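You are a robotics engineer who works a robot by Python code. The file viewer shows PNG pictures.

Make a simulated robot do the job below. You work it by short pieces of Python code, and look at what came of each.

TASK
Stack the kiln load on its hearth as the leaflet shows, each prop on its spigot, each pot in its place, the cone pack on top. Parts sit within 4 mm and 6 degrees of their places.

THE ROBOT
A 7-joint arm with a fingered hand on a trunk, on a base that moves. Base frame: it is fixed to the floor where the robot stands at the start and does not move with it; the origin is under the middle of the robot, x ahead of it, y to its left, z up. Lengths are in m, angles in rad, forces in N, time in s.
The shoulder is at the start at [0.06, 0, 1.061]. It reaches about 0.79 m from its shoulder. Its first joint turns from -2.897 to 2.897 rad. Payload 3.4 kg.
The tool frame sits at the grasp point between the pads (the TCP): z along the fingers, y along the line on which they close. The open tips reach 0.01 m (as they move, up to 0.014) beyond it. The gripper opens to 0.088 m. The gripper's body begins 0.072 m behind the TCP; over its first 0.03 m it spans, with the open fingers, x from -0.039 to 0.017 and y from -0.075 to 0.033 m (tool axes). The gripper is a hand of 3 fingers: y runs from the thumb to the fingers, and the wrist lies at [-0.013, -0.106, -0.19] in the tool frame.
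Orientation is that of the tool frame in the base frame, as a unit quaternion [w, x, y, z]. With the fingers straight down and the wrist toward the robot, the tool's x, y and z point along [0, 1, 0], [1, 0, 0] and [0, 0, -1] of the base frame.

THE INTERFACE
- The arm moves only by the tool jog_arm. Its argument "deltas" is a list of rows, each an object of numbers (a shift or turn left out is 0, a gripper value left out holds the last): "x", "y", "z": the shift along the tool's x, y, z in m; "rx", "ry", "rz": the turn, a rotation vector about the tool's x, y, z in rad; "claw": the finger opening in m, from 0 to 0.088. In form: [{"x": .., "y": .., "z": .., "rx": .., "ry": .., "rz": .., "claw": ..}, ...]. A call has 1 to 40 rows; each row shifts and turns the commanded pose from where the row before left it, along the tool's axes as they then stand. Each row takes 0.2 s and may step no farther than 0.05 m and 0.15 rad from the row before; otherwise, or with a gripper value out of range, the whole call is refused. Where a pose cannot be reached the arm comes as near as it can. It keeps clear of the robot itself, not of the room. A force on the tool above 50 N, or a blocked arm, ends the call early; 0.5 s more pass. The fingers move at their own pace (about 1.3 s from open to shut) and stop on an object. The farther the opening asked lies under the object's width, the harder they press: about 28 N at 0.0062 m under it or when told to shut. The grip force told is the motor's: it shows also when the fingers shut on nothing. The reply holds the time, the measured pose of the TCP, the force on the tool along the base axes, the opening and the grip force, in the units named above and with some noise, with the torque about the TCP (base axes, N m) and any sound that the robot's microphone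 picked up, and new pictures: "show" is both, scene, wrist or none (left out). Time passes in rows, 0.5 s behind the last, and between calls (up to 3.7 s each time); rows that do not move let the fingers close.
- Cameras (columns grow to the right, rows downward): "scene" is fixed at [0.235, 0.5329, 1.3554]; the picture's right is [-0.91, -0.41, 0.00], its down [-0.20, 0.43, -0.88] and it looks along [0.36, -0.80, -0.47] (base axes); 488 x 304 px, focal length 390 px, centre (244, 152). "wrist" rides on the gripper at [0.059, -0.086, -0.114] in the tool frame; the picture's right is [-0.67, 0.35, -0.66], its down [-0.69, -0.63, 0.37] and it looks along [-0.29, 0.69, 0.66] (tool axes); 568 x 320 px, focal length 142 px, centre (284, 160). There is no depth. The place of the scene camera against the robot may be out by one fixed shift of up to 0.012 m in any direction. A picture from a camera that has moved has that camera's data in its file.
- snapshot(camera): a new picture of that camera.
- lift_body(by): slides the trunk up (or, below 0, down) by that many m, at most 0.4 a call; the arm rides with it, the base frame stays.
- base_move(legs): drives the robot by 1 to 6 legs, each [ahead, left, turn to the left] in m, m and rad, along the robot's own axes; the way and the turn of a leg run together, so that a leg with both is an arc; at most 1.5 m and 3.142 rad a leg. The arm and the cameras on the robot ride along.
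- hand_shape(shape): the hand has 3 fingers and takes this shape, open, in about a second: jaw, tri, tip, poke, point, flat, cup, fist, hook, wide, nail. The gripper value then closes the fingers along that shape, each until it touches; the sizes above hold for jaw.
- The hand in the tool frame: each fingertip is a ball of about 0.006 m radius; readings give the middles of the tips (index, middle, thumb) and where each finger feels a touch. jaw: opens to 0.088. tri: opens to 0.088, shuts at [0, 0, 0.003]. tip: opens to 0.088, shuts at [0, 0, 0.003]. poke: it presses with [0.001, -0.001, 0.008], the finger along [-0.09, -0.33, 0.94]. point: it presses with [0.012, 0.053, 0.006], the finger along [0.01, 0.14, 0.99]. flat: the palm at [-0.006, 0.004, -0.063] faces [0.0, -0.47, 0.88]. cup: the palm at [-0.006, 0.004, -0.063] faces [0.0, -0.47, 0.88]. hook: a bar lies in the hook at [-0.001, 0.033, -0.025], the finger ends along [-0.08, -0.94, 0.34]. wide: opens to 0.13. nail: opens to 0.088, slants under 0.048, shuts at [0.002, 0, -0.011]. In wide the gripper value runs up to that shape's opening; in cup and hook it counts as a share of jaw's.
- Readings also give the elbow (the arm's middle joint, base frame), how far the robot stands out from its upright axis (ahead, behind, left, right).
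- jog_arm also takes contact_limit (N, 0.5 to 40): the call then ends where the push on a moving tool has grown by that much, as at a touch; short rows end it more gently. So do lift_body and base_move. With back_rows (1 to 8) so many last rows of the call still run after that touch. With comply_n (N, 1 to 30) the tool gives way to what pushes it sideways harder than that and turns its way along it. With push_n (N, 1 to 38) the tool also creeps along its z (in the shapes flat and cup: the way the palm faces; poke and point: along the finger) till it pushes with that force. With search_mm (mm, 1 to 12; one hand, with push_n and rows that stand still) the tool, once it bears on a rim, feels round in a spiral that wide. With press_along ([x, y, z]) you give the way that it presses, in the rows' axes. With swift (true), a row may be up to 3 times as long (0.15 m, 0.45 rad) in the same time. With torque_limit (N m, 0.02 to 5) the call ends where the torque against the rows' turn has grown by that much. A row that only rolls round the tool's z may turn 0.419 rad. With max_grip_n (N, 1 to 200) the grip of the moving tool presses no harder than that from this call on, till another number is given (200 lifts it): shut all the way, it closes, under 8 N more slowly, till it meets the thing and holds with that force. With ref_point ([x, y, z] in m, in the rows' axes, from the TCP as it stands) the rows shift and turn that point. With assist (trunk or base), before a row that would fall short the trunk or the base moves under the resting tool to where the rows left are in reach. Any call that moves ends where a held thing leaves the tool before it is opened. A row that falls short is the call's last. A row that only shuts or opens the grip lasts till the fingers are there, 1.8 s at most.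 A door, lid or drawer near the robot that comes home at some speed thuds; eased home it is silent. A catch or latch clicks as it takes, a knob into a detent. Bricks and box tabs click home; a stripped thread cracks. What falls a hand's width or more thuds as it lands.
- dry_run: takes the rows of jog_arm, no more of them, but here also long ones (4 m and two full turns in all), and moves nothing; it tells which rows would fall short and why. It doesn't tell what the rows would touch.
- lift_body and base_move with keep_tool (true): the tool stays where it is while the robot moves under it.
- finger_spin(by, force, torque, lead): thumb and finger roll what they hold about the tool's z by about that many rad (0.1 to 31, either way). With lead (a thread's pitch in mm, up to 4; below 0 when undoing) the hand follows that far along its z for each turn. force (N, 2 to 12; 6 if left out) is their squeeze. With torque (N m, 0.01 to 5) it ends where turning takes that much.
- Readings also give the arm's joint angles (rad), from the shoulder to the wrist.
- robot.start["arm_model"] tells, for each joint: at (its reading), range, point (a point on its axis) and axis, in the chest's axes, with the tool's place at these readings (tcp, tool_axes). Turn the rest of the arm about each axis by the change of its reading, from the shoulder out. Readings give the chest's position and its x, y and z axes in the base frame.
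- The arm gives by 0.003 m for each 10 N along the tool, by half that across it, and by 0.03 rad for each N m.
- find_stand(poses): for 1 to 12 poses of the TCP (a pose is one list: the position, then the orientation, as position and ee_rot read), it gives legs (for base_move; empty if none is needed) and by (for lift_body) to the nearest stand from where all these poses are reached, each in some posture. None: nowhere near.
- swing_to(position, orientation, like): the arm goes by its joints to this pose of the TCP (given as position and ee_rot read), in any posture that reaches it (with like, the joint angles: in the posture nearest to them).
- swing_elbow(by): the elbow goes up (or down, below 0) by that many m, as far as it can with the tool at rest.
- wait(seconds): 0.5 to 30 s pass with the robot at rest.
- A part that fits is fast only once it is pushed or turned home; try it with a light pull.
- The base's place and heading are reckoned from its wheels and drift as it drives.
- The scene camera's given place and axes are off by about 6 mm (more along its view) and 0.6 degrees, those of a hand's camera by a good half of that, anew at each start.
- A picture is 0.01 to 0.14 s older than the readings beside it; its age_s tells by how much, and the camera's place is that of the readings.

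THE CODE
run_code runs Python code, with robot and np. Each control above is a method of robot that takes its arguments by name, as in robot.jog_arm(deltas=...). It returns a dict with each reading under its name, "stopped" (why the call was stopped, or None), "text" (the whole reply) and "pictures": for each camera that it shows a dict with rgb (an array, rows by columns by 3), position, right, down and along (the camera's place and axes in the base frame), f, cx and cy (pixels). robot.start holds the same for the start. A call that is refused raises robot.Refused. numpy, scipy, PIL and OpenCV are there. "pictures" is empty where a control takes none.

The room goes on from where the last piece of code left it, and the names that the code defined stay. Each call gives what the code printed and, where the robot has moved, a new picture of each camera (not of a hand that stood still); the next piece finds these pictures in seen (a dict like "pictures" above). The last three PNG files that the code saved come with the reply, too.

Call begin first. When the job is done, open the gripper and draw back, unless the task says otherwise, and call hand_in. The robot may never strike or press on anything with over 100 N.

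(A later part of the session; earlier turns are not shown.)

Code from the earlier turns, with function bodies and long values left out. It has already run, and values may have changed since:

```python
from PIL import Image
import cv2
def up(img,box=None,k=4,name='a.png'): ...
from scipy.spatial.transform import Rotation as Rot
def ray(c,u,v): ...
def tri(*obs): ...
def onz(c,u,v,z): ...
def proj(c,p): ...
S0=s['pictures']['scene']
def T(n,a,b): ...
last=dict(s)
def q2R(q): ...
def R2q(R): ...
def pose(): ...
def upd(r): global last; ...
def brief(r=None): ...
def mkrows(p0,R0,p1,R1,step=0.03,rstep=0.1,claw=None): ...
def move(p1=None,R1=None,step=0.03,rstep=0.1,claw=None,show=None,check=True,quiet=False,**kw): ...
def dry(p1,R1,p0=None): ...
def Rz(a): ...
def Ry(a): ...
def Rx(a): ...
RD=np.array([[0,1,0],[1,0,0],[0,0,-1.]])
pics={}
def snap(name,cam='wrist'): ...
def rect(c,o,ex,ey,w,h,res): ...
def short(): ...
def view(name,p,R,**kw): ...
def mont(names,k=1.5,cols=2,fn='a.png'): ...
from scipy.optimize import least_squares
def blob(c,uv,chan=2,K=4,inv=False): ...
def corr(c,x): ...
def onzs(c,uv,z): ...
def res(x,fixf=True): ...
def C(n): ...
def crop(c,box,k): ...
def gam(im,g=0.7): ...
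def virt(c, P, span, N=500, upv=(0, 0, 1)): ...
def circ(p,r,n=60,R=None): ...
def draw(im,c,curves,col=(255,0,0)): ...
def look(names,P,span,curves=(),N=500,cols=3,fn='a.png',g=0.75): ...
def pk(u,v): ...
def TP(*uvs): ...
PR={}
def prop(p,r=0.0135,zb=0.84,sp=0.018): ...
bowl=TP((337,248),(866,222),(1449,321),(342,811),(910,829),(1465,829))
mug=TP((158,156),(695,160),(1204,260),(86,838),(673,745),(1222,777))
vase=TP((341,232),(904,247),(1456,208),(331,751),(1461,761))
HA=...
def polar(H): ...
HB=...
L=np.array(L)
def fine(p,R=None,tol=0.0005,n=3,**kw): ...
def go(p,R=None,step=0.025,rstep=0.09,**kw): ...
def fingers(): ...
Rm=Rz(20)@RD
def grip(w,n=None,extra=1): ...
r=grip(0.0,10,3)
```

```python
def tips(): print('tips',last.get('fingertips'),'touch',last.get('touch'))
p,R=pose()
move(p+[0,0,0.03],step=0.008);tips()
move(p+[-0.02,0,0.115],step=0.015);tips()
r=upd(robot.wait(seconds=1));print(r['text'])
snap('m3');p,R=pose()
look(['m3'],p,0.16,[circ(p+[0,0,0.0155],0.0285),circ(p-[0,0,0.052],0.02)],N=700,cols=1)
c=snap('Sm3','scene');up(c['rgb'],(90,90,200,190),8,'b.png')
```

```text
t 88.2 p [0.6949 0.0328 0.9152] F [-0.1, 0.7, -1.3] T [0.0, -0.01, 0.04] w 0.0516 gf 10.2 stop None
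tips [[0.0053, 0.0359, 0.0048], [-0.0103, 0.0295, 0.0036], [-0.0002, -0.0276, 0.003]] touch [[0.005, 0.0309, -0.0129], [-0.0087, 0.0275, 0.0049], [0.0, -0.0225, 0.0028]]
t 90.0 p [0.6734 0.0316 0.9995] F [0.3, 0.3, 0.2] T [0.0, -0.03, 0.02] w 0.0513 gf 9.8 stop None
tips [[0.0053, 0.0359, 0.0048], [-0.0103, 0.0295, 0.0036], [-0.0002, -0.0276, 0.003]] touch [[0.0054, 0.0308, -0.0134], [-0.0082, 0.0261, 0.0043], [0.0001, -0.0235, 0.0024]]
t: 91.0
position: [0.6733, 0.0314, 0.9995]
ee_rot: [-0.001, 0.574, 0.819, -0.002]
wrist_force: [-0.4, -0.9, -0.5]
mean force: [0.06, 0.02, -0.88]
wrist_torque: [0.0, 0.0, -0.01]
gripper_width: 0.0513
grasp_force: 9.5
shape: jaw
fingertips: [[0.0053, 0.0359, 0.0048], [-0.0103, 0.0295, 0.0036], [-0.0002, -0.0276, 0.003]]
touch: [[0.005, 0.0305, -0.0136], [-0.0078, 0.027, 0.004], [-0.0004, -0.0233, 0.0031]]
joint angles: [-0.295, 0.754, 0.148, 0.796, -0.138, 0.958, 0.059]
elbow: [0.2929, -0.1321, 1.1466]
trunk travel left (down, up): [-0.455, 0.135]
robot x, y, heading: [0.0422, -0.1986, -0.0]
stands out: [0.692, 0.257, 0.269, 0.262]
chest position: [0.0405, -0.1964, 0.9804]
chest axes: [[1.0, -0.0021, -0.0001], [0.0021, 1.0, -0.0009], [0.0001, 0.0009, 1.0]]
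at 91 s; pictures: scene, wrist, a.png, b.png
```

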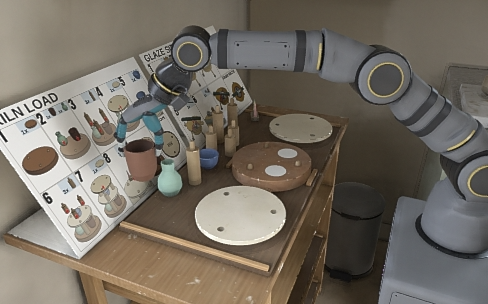

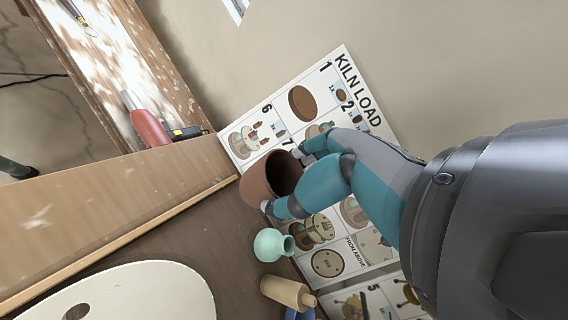

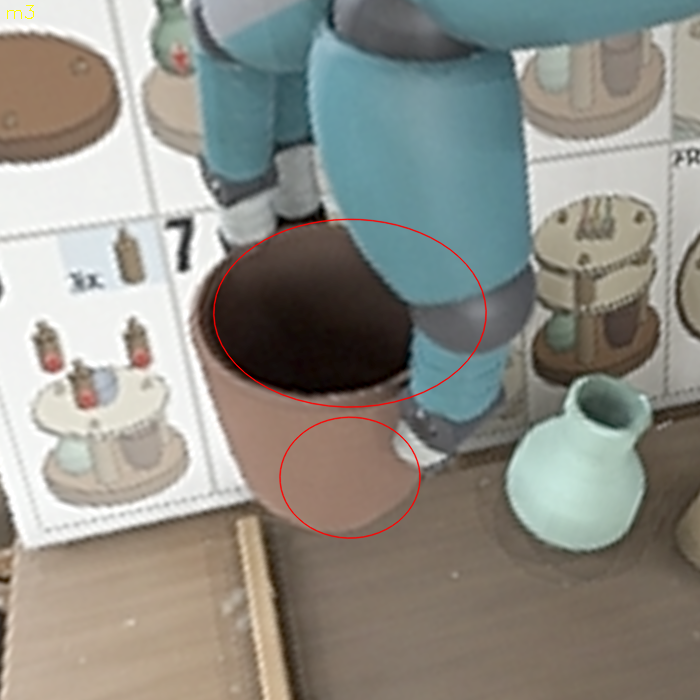

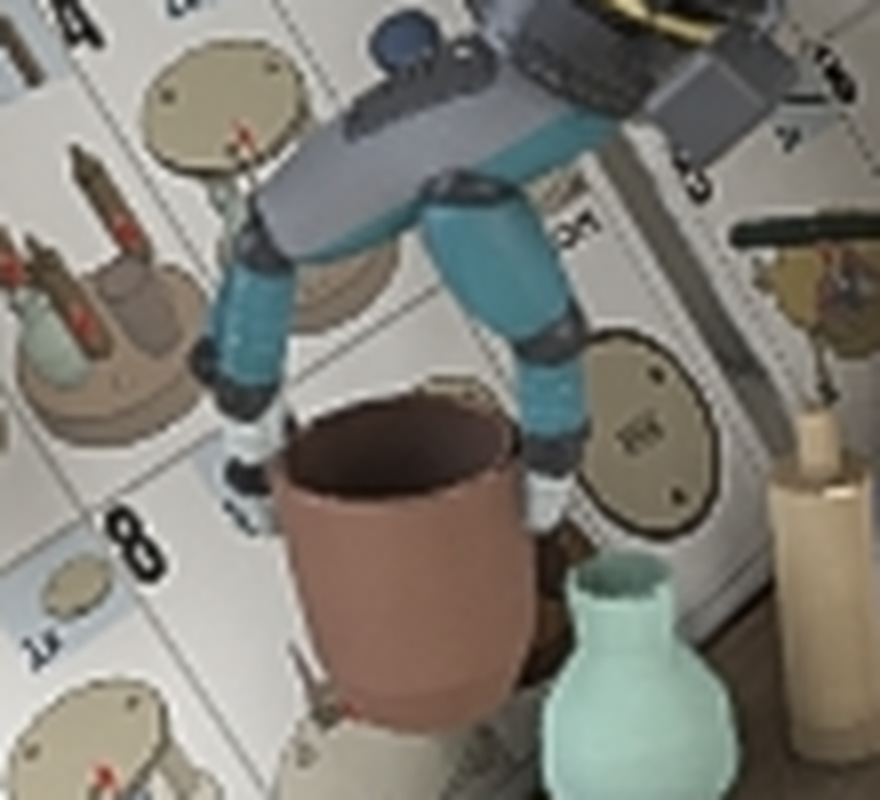

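```python
def snapavg(name,cam='scene',n=4):
    ims=[]
    for i in range(n):
        c=snap(name,cam);ims.append(np.asarray(c['rgb']).astype(np.float32))
    c['rgb']=np.clip(np.mean(ims,0)+.5,0,255).astype(np.uint8);return c,ims
c,ims=snapavg('Sa')
g=lambda im:cv2.cvtColor(np.asarray(im).astype(np.float32),cv2.COLOR_RGB2GRAY)[170:300,10:330]
for im in ims[1:]: print(cv2.phaseCorrelate(g(ims[0]),g(im)))
print('vs start',cv2.phaseCorrelate(g(S0['rgb']),g(ims[0])))
SCAL=np.zeros(7)
im=crop(c,(150,90,350,250),8);Image.fromarray(im).save('a.png')
```

```text
((-0.002558762720695995, 0.4993174988465512), 0.9991941448383861)
((-0.007663074364586464, 0.5045993235388551), 0.9979469728800986)
((-0.002820869940705961, 0.5001177121152125), 0.9991111941249282)
vs start ((0.05224285876303725, 0.523439418721793), 0.8843002930393925)
at 91 s; pictures: a.png
```

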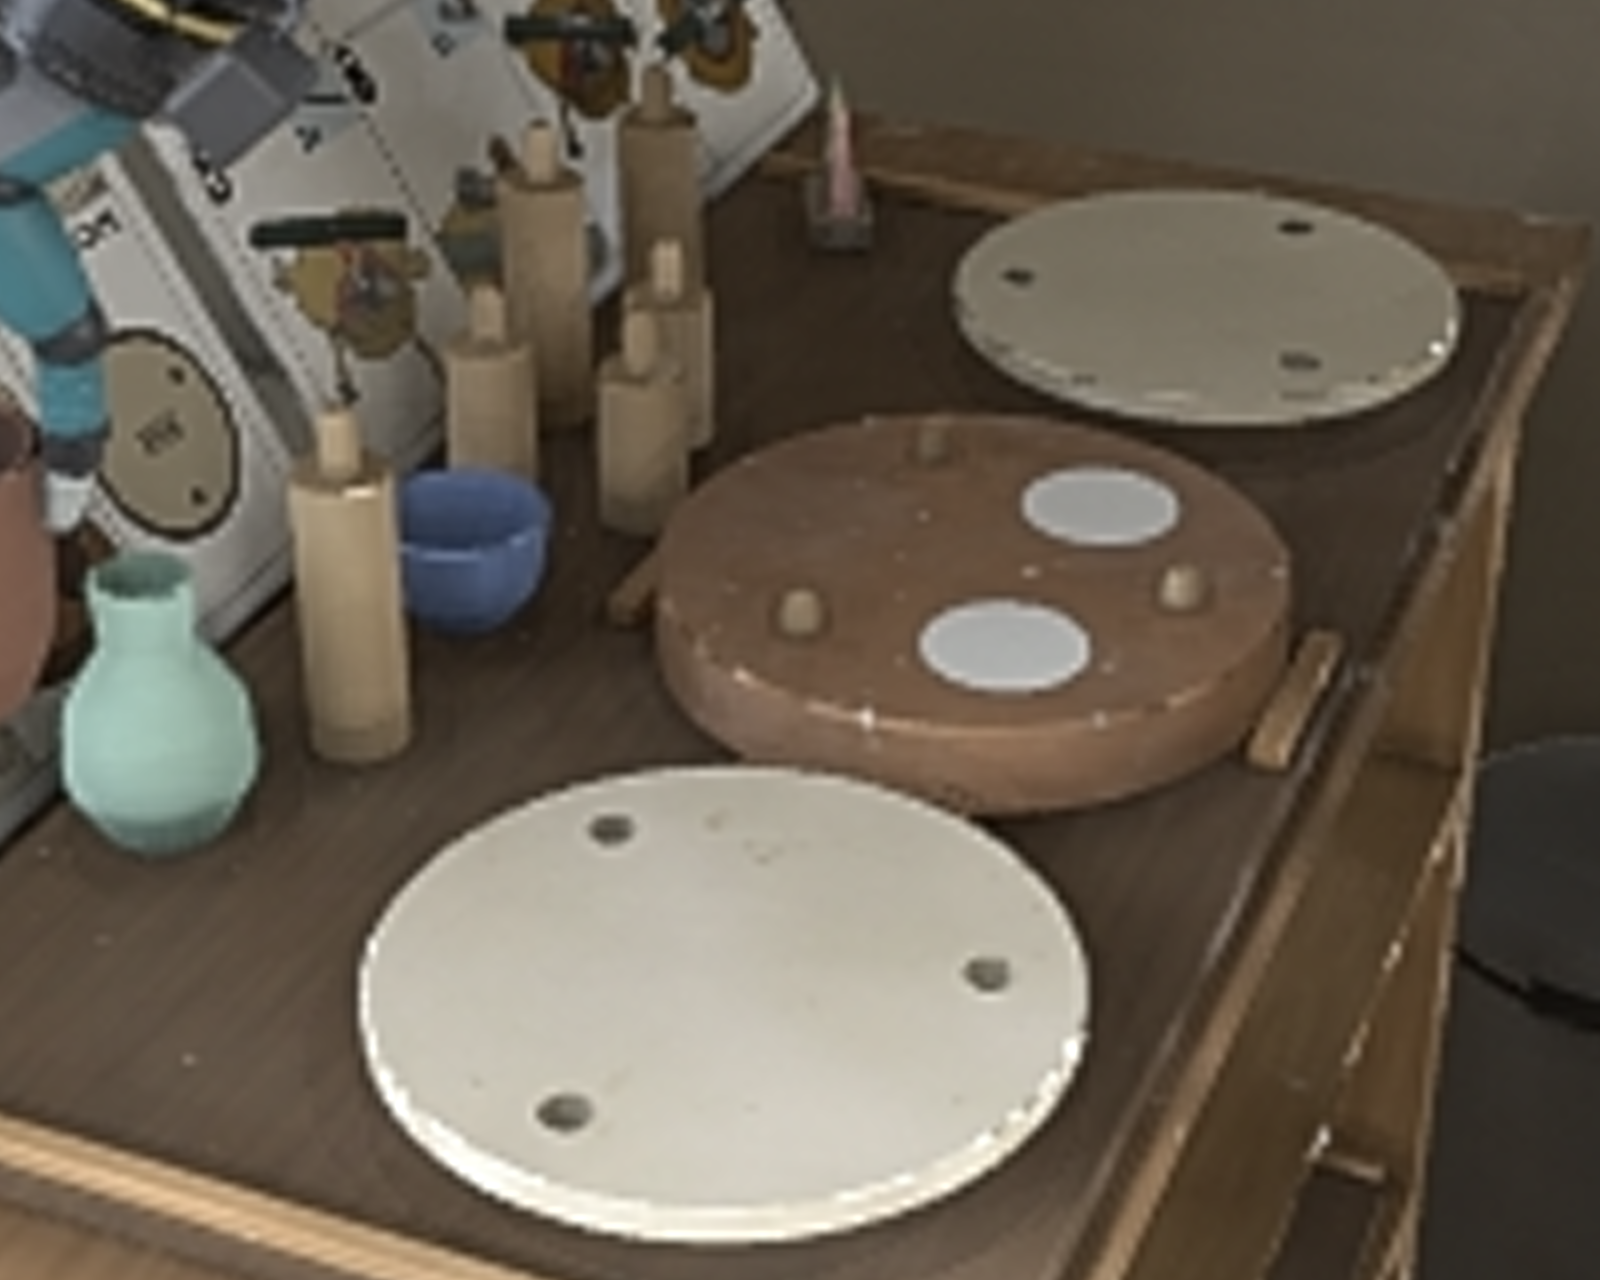

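```python
DV=np.array([0.4951,-0.2155,0.8649]);DM=np.array([0.4967,-0.3083,0.8649])
cor=[(HA[0],565,1113),(HA[1],611,829),(HA[2],987,973),(HB[0],1017,275),(HB[1],1295,227),(HB[2],1299,361),(DV,1004,644),(DM,1101,506),(vase,141,573),(bowl,462,508),(PR['t1'],342,472),(PR['t2'],541,181),(PR['t3'],657,118),(PR['s1'],642,369),(PR['s3'],489,342)]
def rs(x): 
    c=corr(pics['Sa'],np.r_[x,0]);return np.r_[np.concatenate([proj(c,p)-[150+u/8,90+v/8] for p,u,v in cor]),x[:3]/0.03]
f=least_squares(rs,np.zeros(6),x_scale=0.01);SCAL=np.r_[f.x,0];print(SCAL,f.fun[:-3].reshape(-1,2).round(1).tolist())
def lathe(b,ax,prof):
    ax=np.array(ax,float);ax/=np.linalg.norm(ax);R=Rot.align_vectors([ax],[[0,0,1]])[0].as_matrix()
    return [circ(np.array(b)+ax*h,r,R=R) for h,r in prof]
MUG=[(0,0.019),(0.016,0.0255),(0.068,0.0285)]
p,R=pose()
look(['m3','Sm3'],p,0.12,lathe(p+[0.001,0.001,-0.052],[0.03,0.05,1],MUG),N=700,cols=2)
```

```text
[-0.0068  0.0068 -0.006  -0.0096  0.0035  0.0035  0.    ] [[-0.1, 0.1], [-0.2, 0.4], [0.1, 0.3], [0.5, -0.1], [-0.1, -0.1], [-0.2, 0.1], [0.1, -0.4], [-0.3, -0.4], [0.7, -0.5], [-0.7, 0.9], [-0.2, -0.2], [0.2, -0.1], [-0.0, 0.1], [0.3, -0.4], [-0.1, 0.3]]
at 91 s; pictures: a.png
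```

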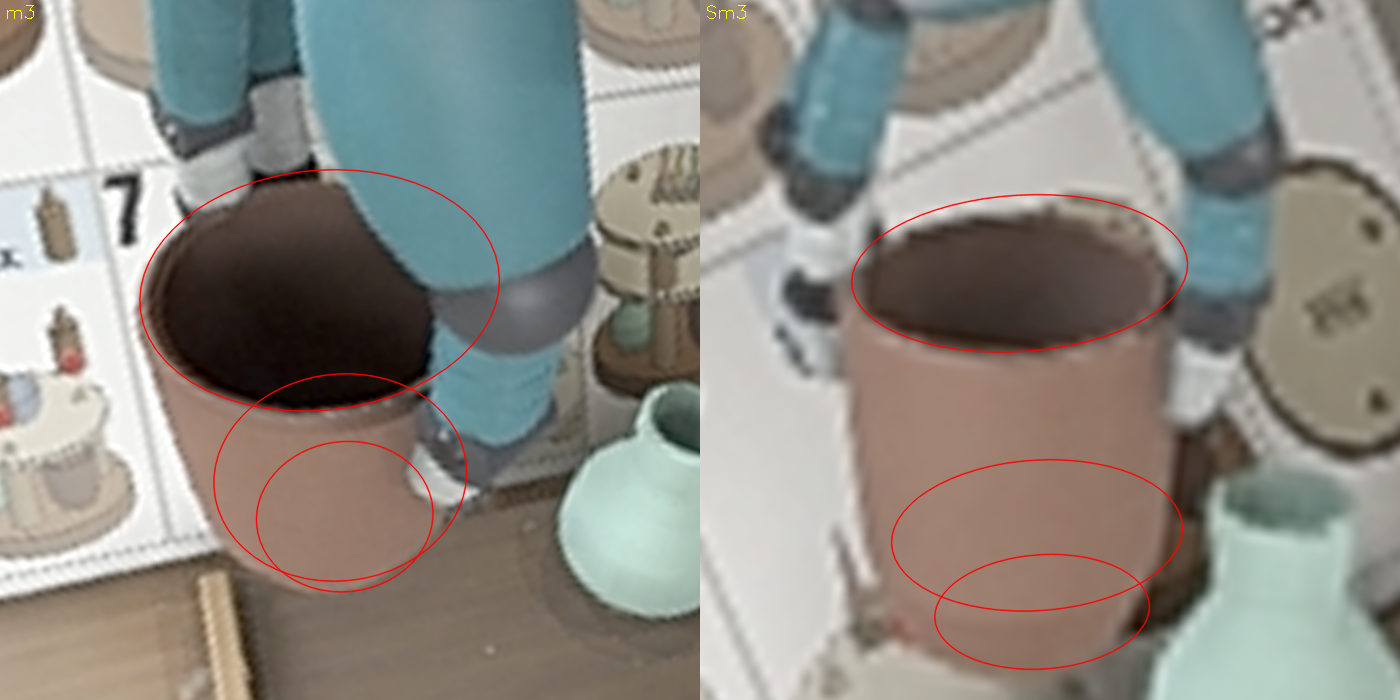

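```python
p,R=pose()
bt=R.T@np.array([0.003,0.002,-0.053]);at=R.T@np.array([0.03,0.05,1])
go([0.60,0.0,1.03],Rm)
R1=Rz(0)@RD
tgt=DM-R1@bt
go([tgt[0],tgt[1],1.02],R1)
go(tgt+[0,0,0.008],R1,step=0.015);tips();print(last['joint angles'])
snap('m4');snapavg('Sm4');p,R=pose()
look(['m4','Sm4'],DM+[0,0,0.03],0.13,lathe(p+R@bt,R@at,MUG)+[circ(DM,0.0248)],N=700,cols=2)
```

```text
t 94.2 p [ 0.6004 -0.0003  1.0307] F [0.3, 0.0, -1.0] T [0.01, 0.01, 0.03] w 0.051 gf 9.8 stop None
['touch: [[0.005, 0.0307, -0.0127], [-0.0081, 0.0266, 0.0042], [0.0001, -0.0228, 0.0029]]']
t 99.5 p [ 0.492  -0.3098  1.0199] F [0.1, -1.1, -0.7] T [-0.01, 0.03, -0.01] w 0.0511 gf 9.9 stop None
['touch: [[0.0048, 0.0313, -0.0129], [-0.0081, 0.0277, 0.0041], [0.0, -0.0228, 0.0021]]']
t 103.5 p [ 0.4929 -0.3087  0.9257] F [0.5, 0.3, -1.0] T [0.03, 0.04, -0.04] w 0.0508 gf 9.4 stop None
['touch: [[0.0045, 0.0311, -0.0143], [-0.007, 0.0268, 0.0029], [0.0009, -0.0231, 0.0018]]']
tips [[0.0055, 0.0361, 0.0053], [-0.0089, 0.0304, 0.0025], [0.0002, -0.0274, 0.0029]] touch [[0.0065, 0.0305, -0.0142], [-0.0073, 0.0266, 0.0027], [0.0012, -0.0232, 0.002]]
[0.175, -0.026, -0.23, 2.124, 0.508, 0.492, -0.798]
at 104 s; pictures: scene, wrist, a.png
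```

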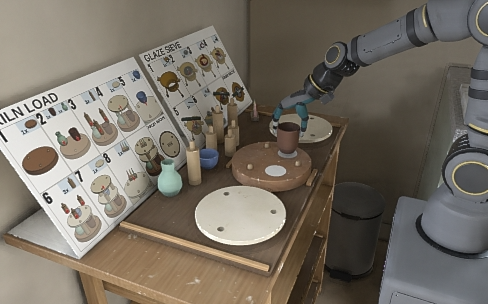

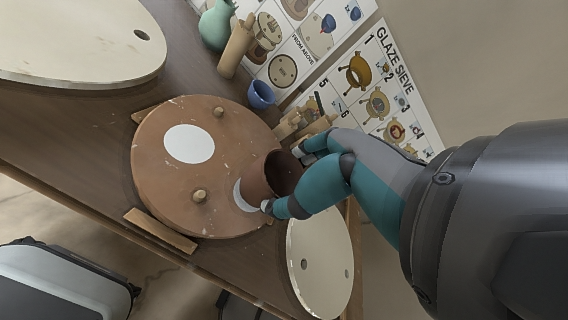

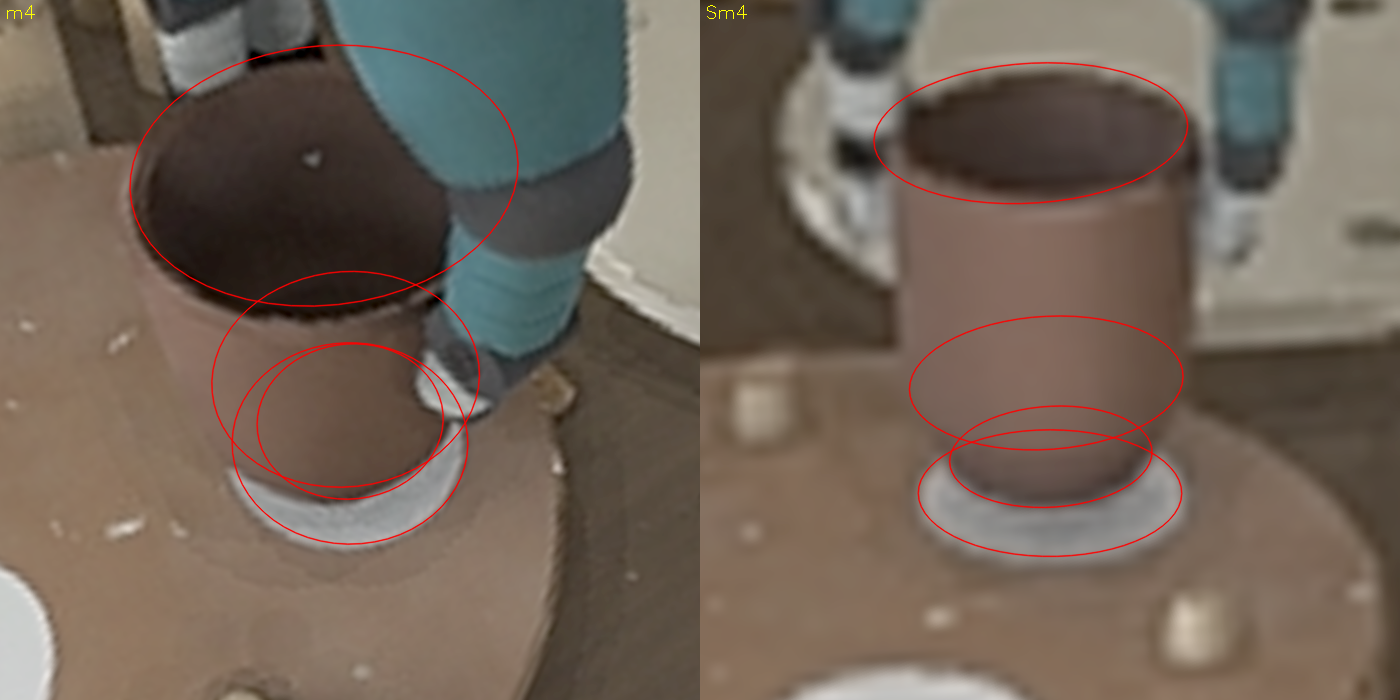

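```python
p,R=pose()
move(p+[0,-0.0015,-0.003],R1,step=0.003)
p,R=pose()
r=move(p+[0,0,-0.010],R1,step=0.002,contact_limit=2.5);tips()
r=upd(robot.wait(seconds=1));print(r.get('mean force'),r['position'])
snap('m5');snapavg('Sm5');p,R=pose()
look(['m5','Sm5'],DM+[0,0,0.03],0.13,lathe(DM,[0,0,1],MUG)+[circ(DM,0.0248)],N=700,cols=2)
```

```text
t 104.5 p [ 0.4937 -0.3114  0.9224] F [-0.2, -0.4, -0.5] T [0.0, 0.01, 0.0] w 0.0508 gf 10.0 stop None
t 106.5 p [ 0.4926 -0.3117  0.9141] F [0.7, 0.6, 0.2] T [-0.04, 0.01, 0.01] w 0.0506 gf 10.1 stop stopped in row 6: the force on the tool changed by as much as was asked; the commanded pose now lies on the row's line, as far along as the tool got
tips [[0.0055, 0.0361, 0.0053], [-0.0089, 0.0304, 0.0025], [0.0005, -0.0277, 0.0015]] touch [[0.004, 0.0312, 0.0037], [-0.0067, 0.0273, 0.0025], [0.002, -0.0219, 0.0025]]
[-0.08, -0.1, -0.16] [0.4932, -0.3115, 0.914]
at 108 s; pictures: scene, wrist, a.png
```

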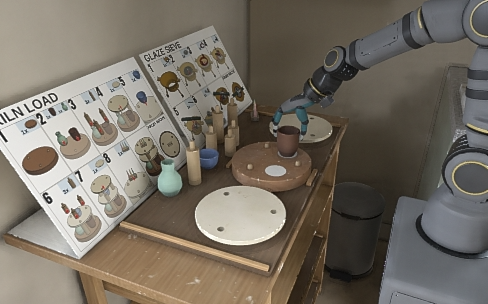

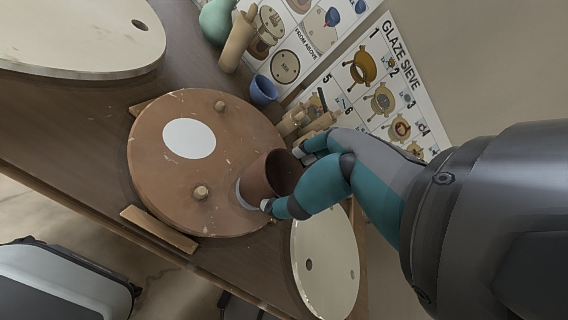

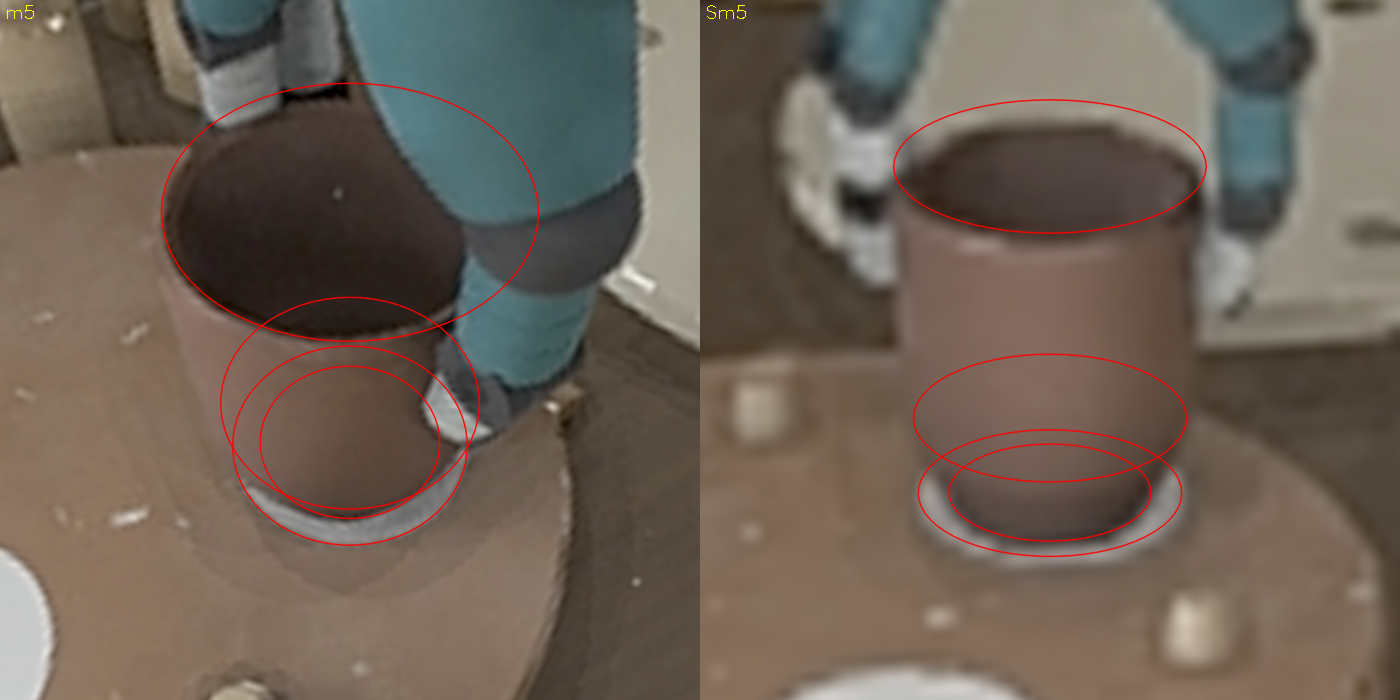

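```python
grip(0.06,None,1);grip(0.078,None,1)
p,R=pose();move(p+[0,0,0.07],step=0.015)
view('m6',[0.53,-0.35,1.0],RD)
view('m7',[0.58,-0.29,1.0],Rz(50)@RD)
snapavg('Sm6')
MUG=[(0,0.019),(0.016,0.0255),(0.0645,0.028)]
look(['m6','m7','Sm6'],DM+[0,0,0.03],0.12,lathe(DM,[0,0,1],MUG)[::2]+[circ(DM,0.0248)],N=560,cols=3)
Rv=Rz(0)@RD
go([vase[0],vase[1],1.0],Rv,claw=0.055)
go([vase[0],vase[1],0.94],Rv);snap('a1');snapavg('Sa1')
VASE=[(0,0.017),(0.025,0.028),(0.082,0.0145)]
look(['a1','Sa1'],vase-[0,0,0.02],0.14,lathe([*vase[:2],0.834],[0,0,1],VASE),N=700,cols=2,fn='b.png')
```

```text
t 109.1 p [ 0.4928 -0.3112  0.9139] F [0.4, 0.7, 0.2] T [0.01, 0.0, 0.03] w 0.0595 gf 0.0 stop None
['fingertips: [[0.0048, 0.0379, 0.0028], [-0.0083, 0.0356, 0.0023], [0.0009, -0.0361, 0.0021]]']
t 110.1 p [ 0.4928 -0.3112  0.9139] F [-0.7, -1.1, -0.5] T [0.0, 0.02, 0.0] w 0.0772 gf 0.0 stop None
['fingertips: [[0.0055, 0.0449, 0.003], [-0.0093, 0.0449, 0.0031], [0.0, -0.0454, 0.0021]]']
t 111.8 p [ 0.4941 -0.3115  0.9858] F [0.1, -0.4, 0.3] T [-0.05, 0.05, -0.01] w 0.0772 gf 0.0 stop None
m6 [ 0.5285 -0.3507  0.9972] [0.222, 0.087, -0.262, 1.754, 0.44, 0.763, -0.709] []
m7 [ 0.5793 -0.2898  1.0012] [0.332, 0.459, -0.106, 1.251, 0.698, 1.302, -1.45] []
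t 122.1 p [ 0.7001 -0.0753  1.0006] F [-0.2, -1.3, -0.8] T [-0.01, -0.01, 0.02] w 0.0562 gf 0.2 stop None
t 125.2 p [ 0.6987 -0.074   0.9404] F [-0.7, -0.1, 0.2] T [-0.01, 0.03, 0.0] w 0.0557 gf 0.0 stop None
at 125 s; pictures: scene, wrist, a.png, b.png
```

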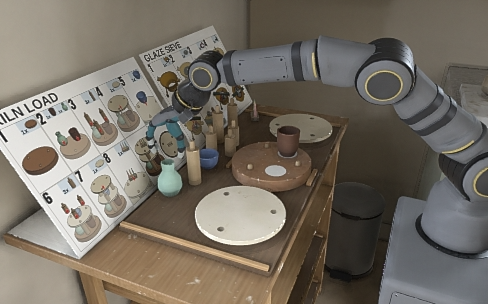

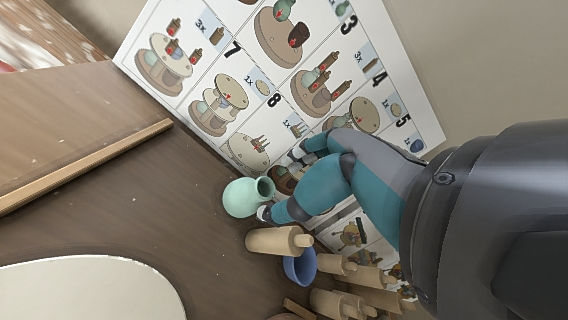

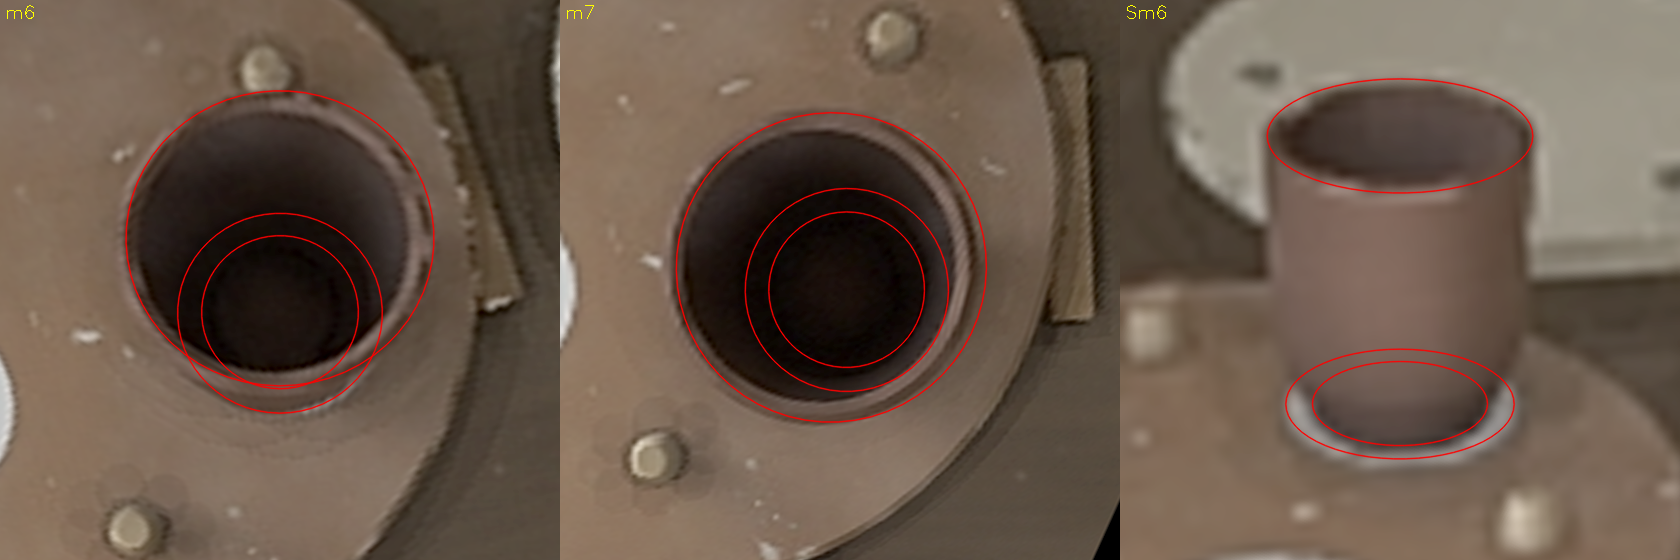

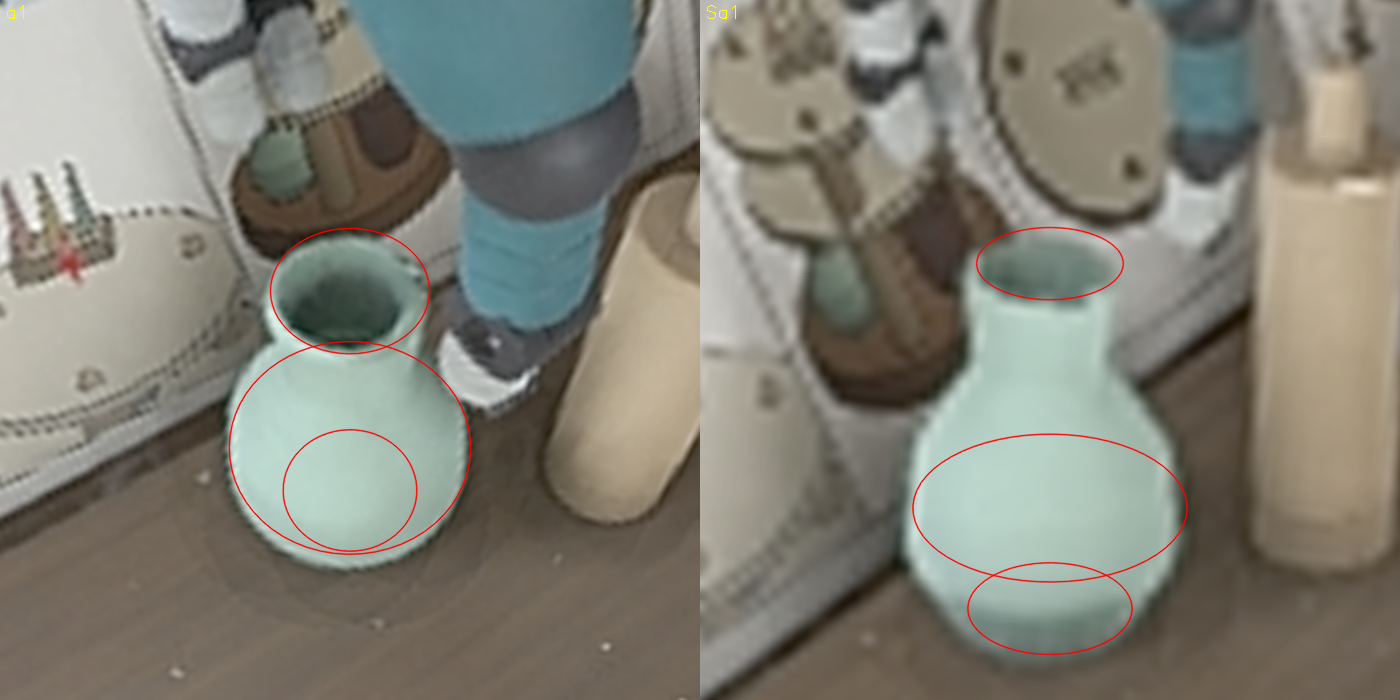

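```python
r=move([0.7003,-0.0735,0.9055],Rv,step=0.008,contact_limit=5)
r=grip(0.0,10,3)
p,R=pose()
move(p+[0,0,0.03],step=0.008);tips()
move(p+[-0.0,0,0.13],step=0.015);tips()
r=upd(robot.wait(seconds=1));print(r['mean force'])
snap('a2');snapavg('Sa2');p,R=pose()
VASE=[(0,0.017),(0.023,0.028),(0.081,0.0145)]
look(['a2','Sa2'],p-[0,0,0.03],0.14,lathe(p-[0,0,0.072],[0,0,1],VASE),N=700,cols=2,fn='b.png')
```

```text
t 127.1 p [ 0.7007 -0.074   0.9054] F [0.5, -0.5, 0.1] T [-0.02, -0.03, 0.02] w 0.0557 gf 0.0 stop None
t 129.6 p [ 0.7007 -0.074   0.9049] F [0.0, 0.2, 0.1] T [-0.03, -0.01, 0.03] w 0.0181 gf 10.3 stop None
['fingertips: [[0.0064, 0.0142, 0.0038], [-0.0109, 0.0143, 0.0036], [0.0006, -0.0188, 0.0027]]', 'touch: [[0.004, 0.011, 0.0042], [-0.0073, 0.0111, 0.0029], [-0.0004, -0.0149, 0.0021]]']
t 131.0 p [ 0.7001 -0.0734  0.9356] F [-0.1, 0.2, -1.3] T [-0.01, 0.01, -0.04] w 0.0181 gf 9.8 stop None
tips [[0.0064, 0.0142, 0.0038], [-0.0109, 0.0143, 0.0036], [0.0006, -0.0188, 0.0027]] touch [[0.0043, 0.0112, 0.0038], [-0.0073, 0.0111, 0.0027], [-0.0006, -0.0151, 0.0021]]
t 132.9 p [ 0.7013 -0.0737  1.0352] F [0.5, 0.0, -1.7] T [-0.02, 0.03, 0.0] w 0.0186 gf 10.1 stop None
tips [[0.005, 0.0139, 0.0041], [-0.0109, 0.0143, 0.0036], [0.001, -0.0186, 0.0027]] touch [[0.0036, 0.0106, 0.0027], [-0.0078, 0.0116, 0.0033], [0.0016, -0.0145, 0.0008]]
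[0.16, 0.21, -0.82]
at 134 s; pictures: scene, wrist, b.png
```

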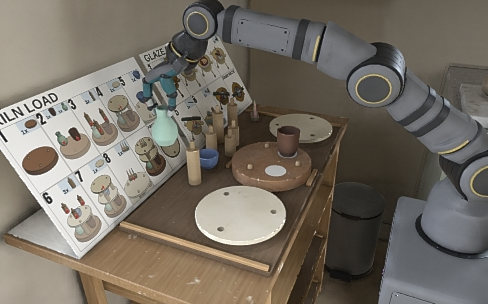

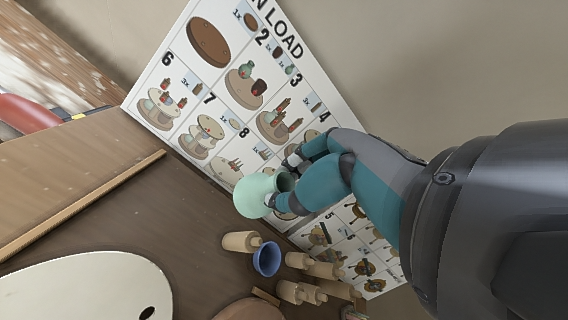

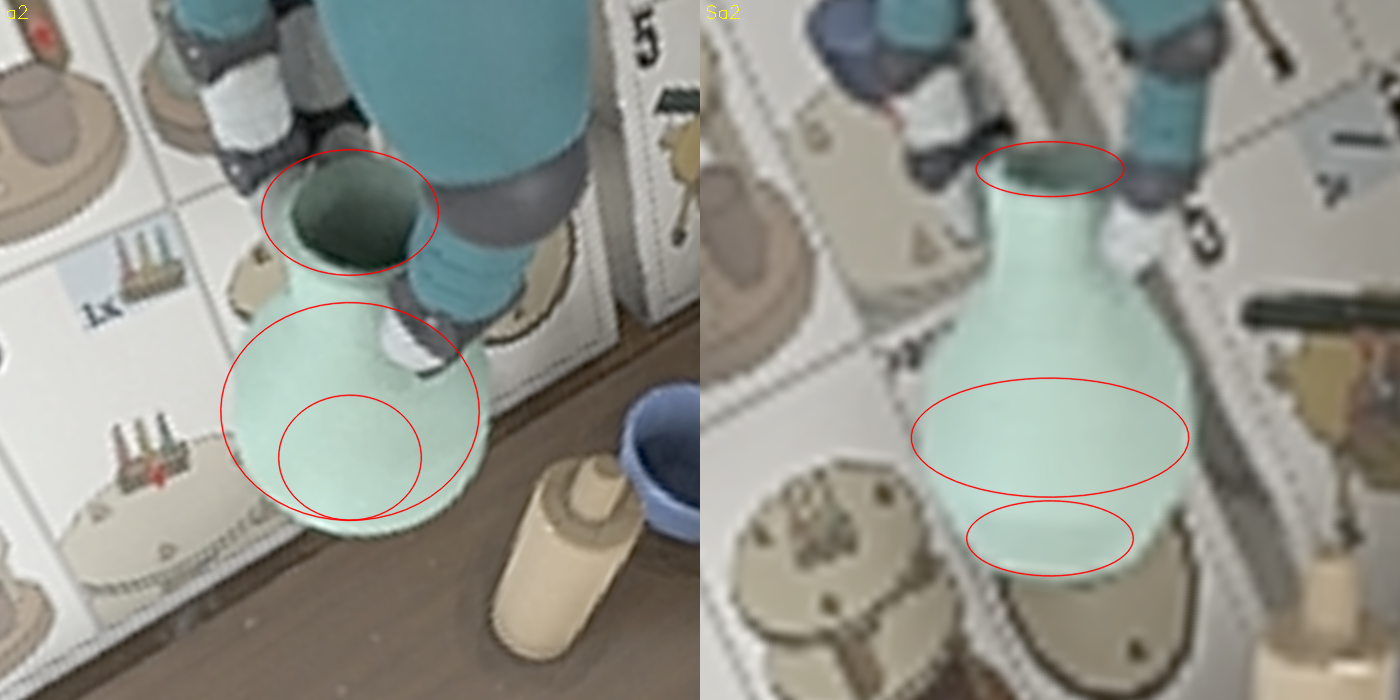

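```python
off=np.array([-0.002,-0.001,-0.072])
move([0.60,-0.08,1.04],Rv,step=0.02)
tgt=DV-off
go([tgt[0],tgt[1],1.03],Rv,step=0.02)
go(tgt+[0,0,0.006],Rv,step=0.012);tips();print(last['joint angles'])
snap('a3');snapavg('Sa3');p,R=pose()
look(['a3','Sa3'],DV+[0,0,0.035],0.13,lathe(DV+[0,0,0.006],[0,0,1],VASE)+[circ(DV,0.0248)],N=700,cols=2)
```

```text
t 135.7 p [ 0.5986 -0.0799  1.039 ] F [-0.7, -0.6, -0.7] T [0.01, 0.02, 0.02] w 0.0185 gf 10.0 stop None
t 139.6 p [ 0.497  -0.2146  1.0307] F [-0.1, -0.5, -0.4] T [-0.02, -0.01, 0.01] w 0.0188 gf 10.5 stop None
['touch: [[0.0029, 0.0114, 0.0036], [-0.0069, 0.0108, 0.003], [0.0001, -0.0161, 0.0023]]']
t 144.2 p [ 0.496  -0.2159  0.9439] F [-0.4, -0.1, -1.6] T [0.0, -0.01, 0.01] w 0.0188 gf 10.0 stop None
['touch: [[0.0032, 0.0114, 0.0031], [-0.0064, 0.0109, 0.0031], [-0.001, -0.0164, 0.0024]]']
tips [[0.0045, 0.0134, 0.0033], [-0.0089, 0.014, 0.0024], [-0.0004, -0.0187, 0.0034]] touch [[0.0032, 0.0114, 0.0032], [-0.0067, 0.0107, 0.004], [-0.0001, -0.0159, 0.0023]]
[-0.585, -0.166, -0.644, 2.171, -0.101, 0.461, -0.017]
at 144 s; pictures: scene, wrist, a.png
```

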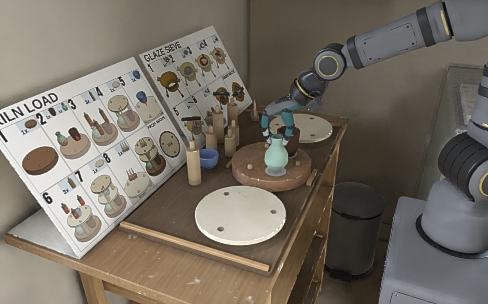

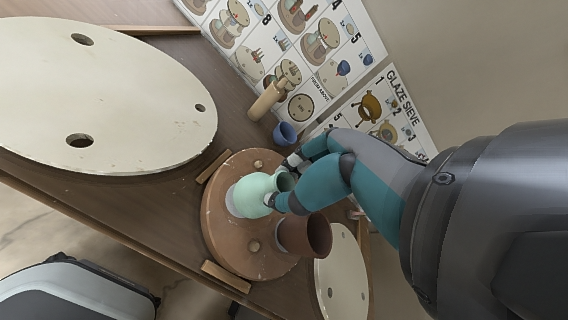

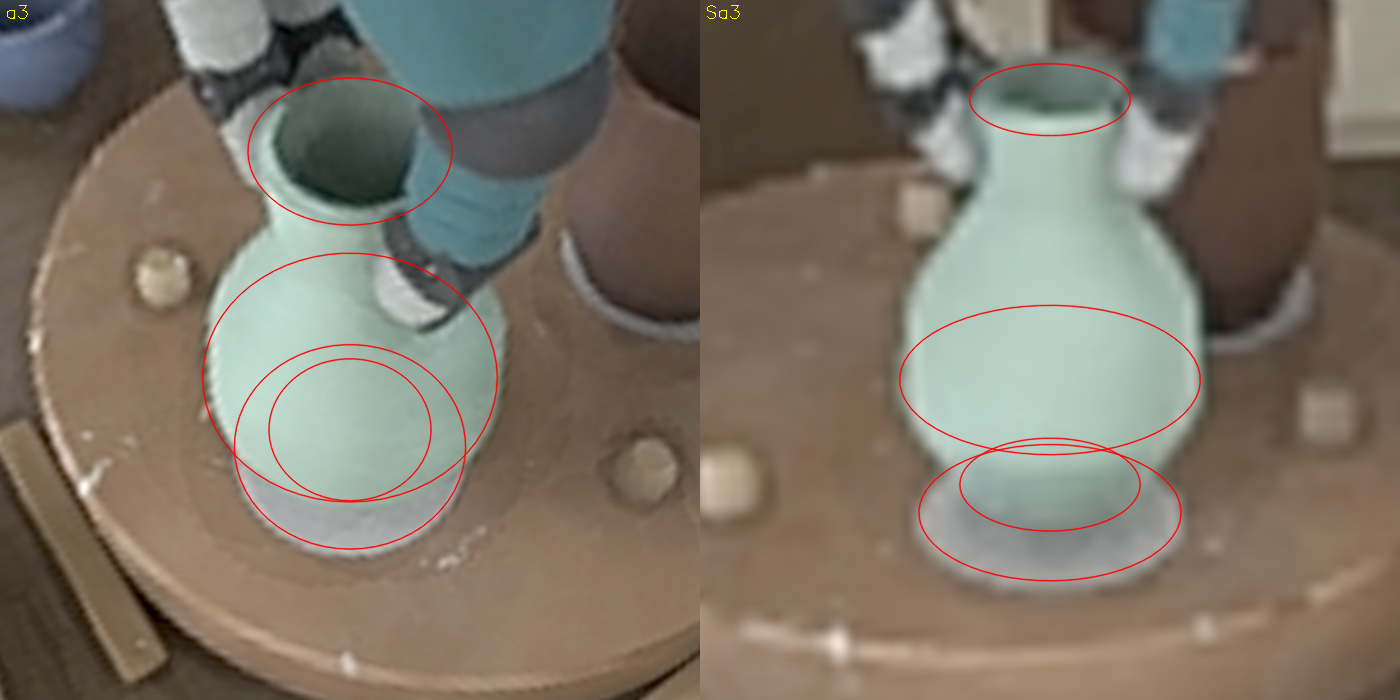

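```python
def rel(d,n=1,**kw):
    p,R=pose();dd=R.T@np.array(d,float)/n
    r=upd(robot.jog_arm(deltas=[dict(x=float(dd[0]),y=float(dd[1]),z=float(dd[2]))]*n,**kw));brief();return r
rel([0.0003,0.0012,-0.002])
rel([0,0,-0.012],6,contact_limit=2.5);tips()
r=upd(robot.wait(seconds=1));print(r.get('mean force'),r['position'])
snap('a4');snapavg('Sa4')
look(['a4','Sa4'],DV+[0,0,0.035],0.13,lathe(DV,[0,0,1],VASE)+[circ(DV,0.0248)],N=700,cols=2)
```

```text
t 144.8 p [ 0.4974 -0.2155  0.941 ] F [-0.9, 0.5, -1.0] T [0.02, -0.05, 0.01] w 0.0188 gf 10.2 stop None
t 146.6 p [ 0.4969 -0.2137  0.9346] F [0.0, 0.1, -0.1] T [0.03, 0.01, 0.03] w 0.0192 gf 10.2 stop stopped in row 6: the force on the tool changed by as much as was asked; the commanded pose now lies on the row's line, as far along as the tool got
tips [[0.0045, 0.0134, 0.0033], [-0.0089, 0.014, 0.0024], [0.0003, -0.0194, 0.003]] touch [[0.0035, 0.0109, 0.003], [-0.0068, 0.0109, 0.0027], [-0.0007, -0.0148, 0.0021]]
[0.05, 0.09, -0.63] [0.497, -0.2138, 0.9347]
at 148 s; pictures: scene, wrist, a.png
```

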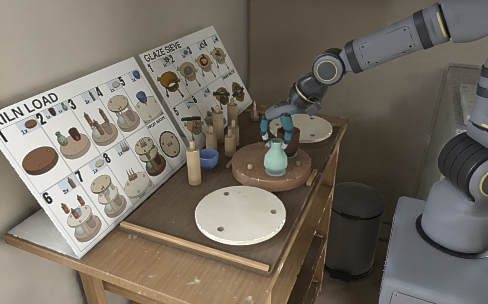

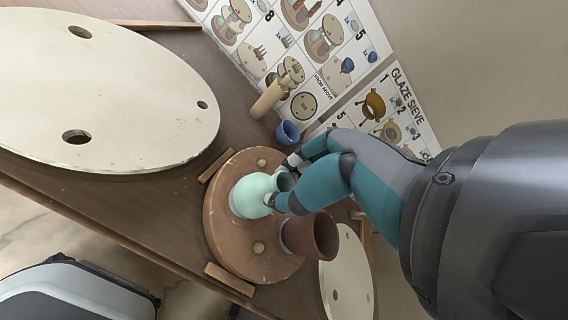

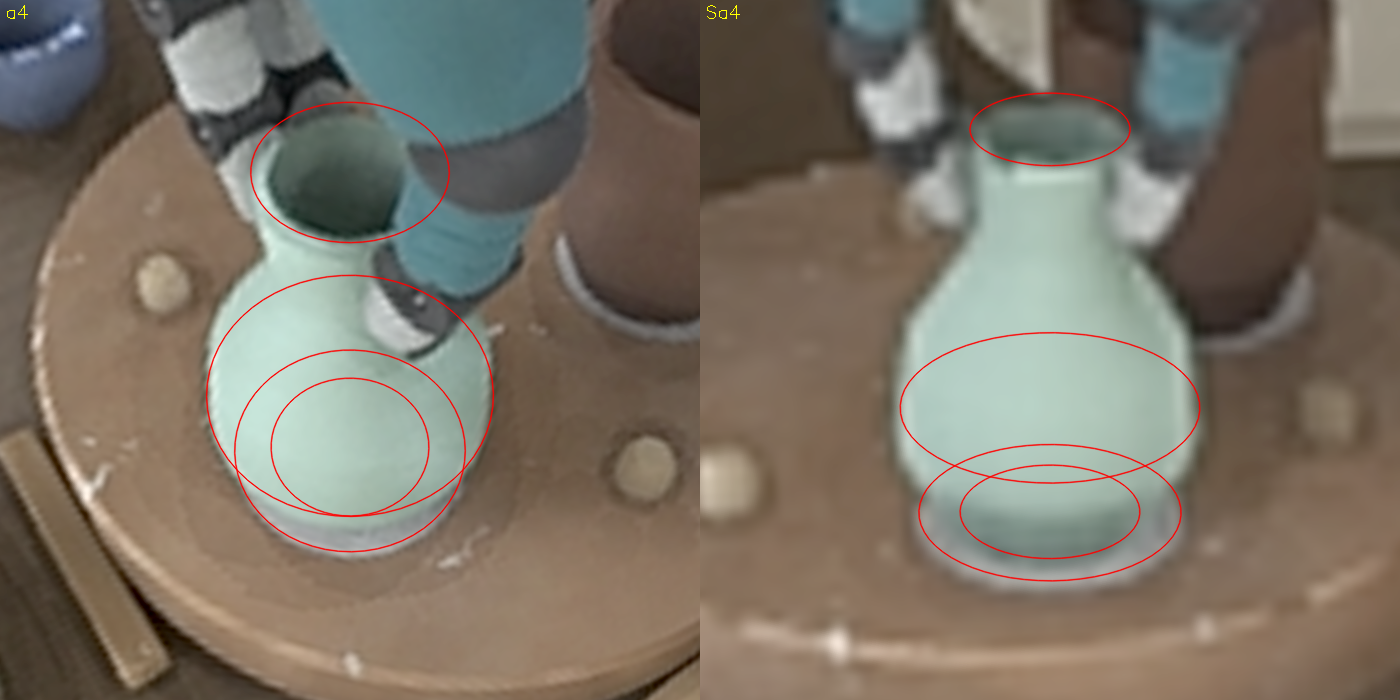

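```python
grip(0.032,None,1);grip(0.05,None,1)
rel([0,0,0.06],5)
view('a5',[0.56,-0.26,1.01],RD);snapavg('Sa5')
look(['a5','Sa5'],DV+[0,0,0.035],0.13,lathe(DV,[0,0,1],VASE)+[circ(DV,0.0248)],N=600,cols=2,fn='b.png')
PT=[(0,0.015),(0.091,0.015),(0.112,0.003)];PS=[(0,0.015),(0.053,0.015),(0.074,0.003)]
ZT=0.833
t=PR['t1']
go([t[0],t[1],1.0],RD,claw=0.05)
go([t[0],t[1],0.955],RD);snap('b1');snapavg('Sb1')
look(['b1','Sb1'],[t[0],t[1],0.9],0.15,lathe([t[0],t[1],ZT],[0,0,1],PT),N=700,cols=2)
```

```text
t 149.0 p [ 0.4966 -0.2137  0.9347] F [1.0, 0.5, -0.2] T [-0.03, -0.02, -0.01] w 0.0303 gf 0.0 stop None
['fingertips: [[0.0056, 0.0217, 0.0042], [-0.009, 0.0215, 0.0033], [0.0005, -0.0221, 0.0027]]']
t 150.0 p [ 0.4966 -0.2137  0.9347] F [0.6, 0.3, -0.2] T [-0.01, -0.01, 0.03] w 0.0484 gf 0.1 stop None
['fingertips: [[0.0053, 0.0313, 0.0039], [-0.0087, 0.0312, 0.0032], [-0.0002, -0.0309, 0.0031]]']
t 151.6 p [ 0.496  -0.212   0.9933] F [-1.0, 0.5, -0.5] T [0.0, -0.01, 0.02] w 0.0484 gf 0.0 stop None
a5 [ 0.5616 -0.2606  1.0103] [-0.531, 0.105, -0.791, 1.73, 0.328, 0.726, -0.417] []
t 158.4 p [ 0.6708 -0.1322  0.9999] F [0.8, 0.6, -0.3] T [-0.03, -0.01, -0.01] w 0.0484 gf 0.1 stop None
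t 161.4 p [ 0.6714 -0.1312  0.9553] F [-0.1, -0.8, -0.6] T [0.03, -0.01, 0.02] w 0.0484 gf 0.0 stop None
at 161 s; pictures: scene, wrist, b.png, a.png
```

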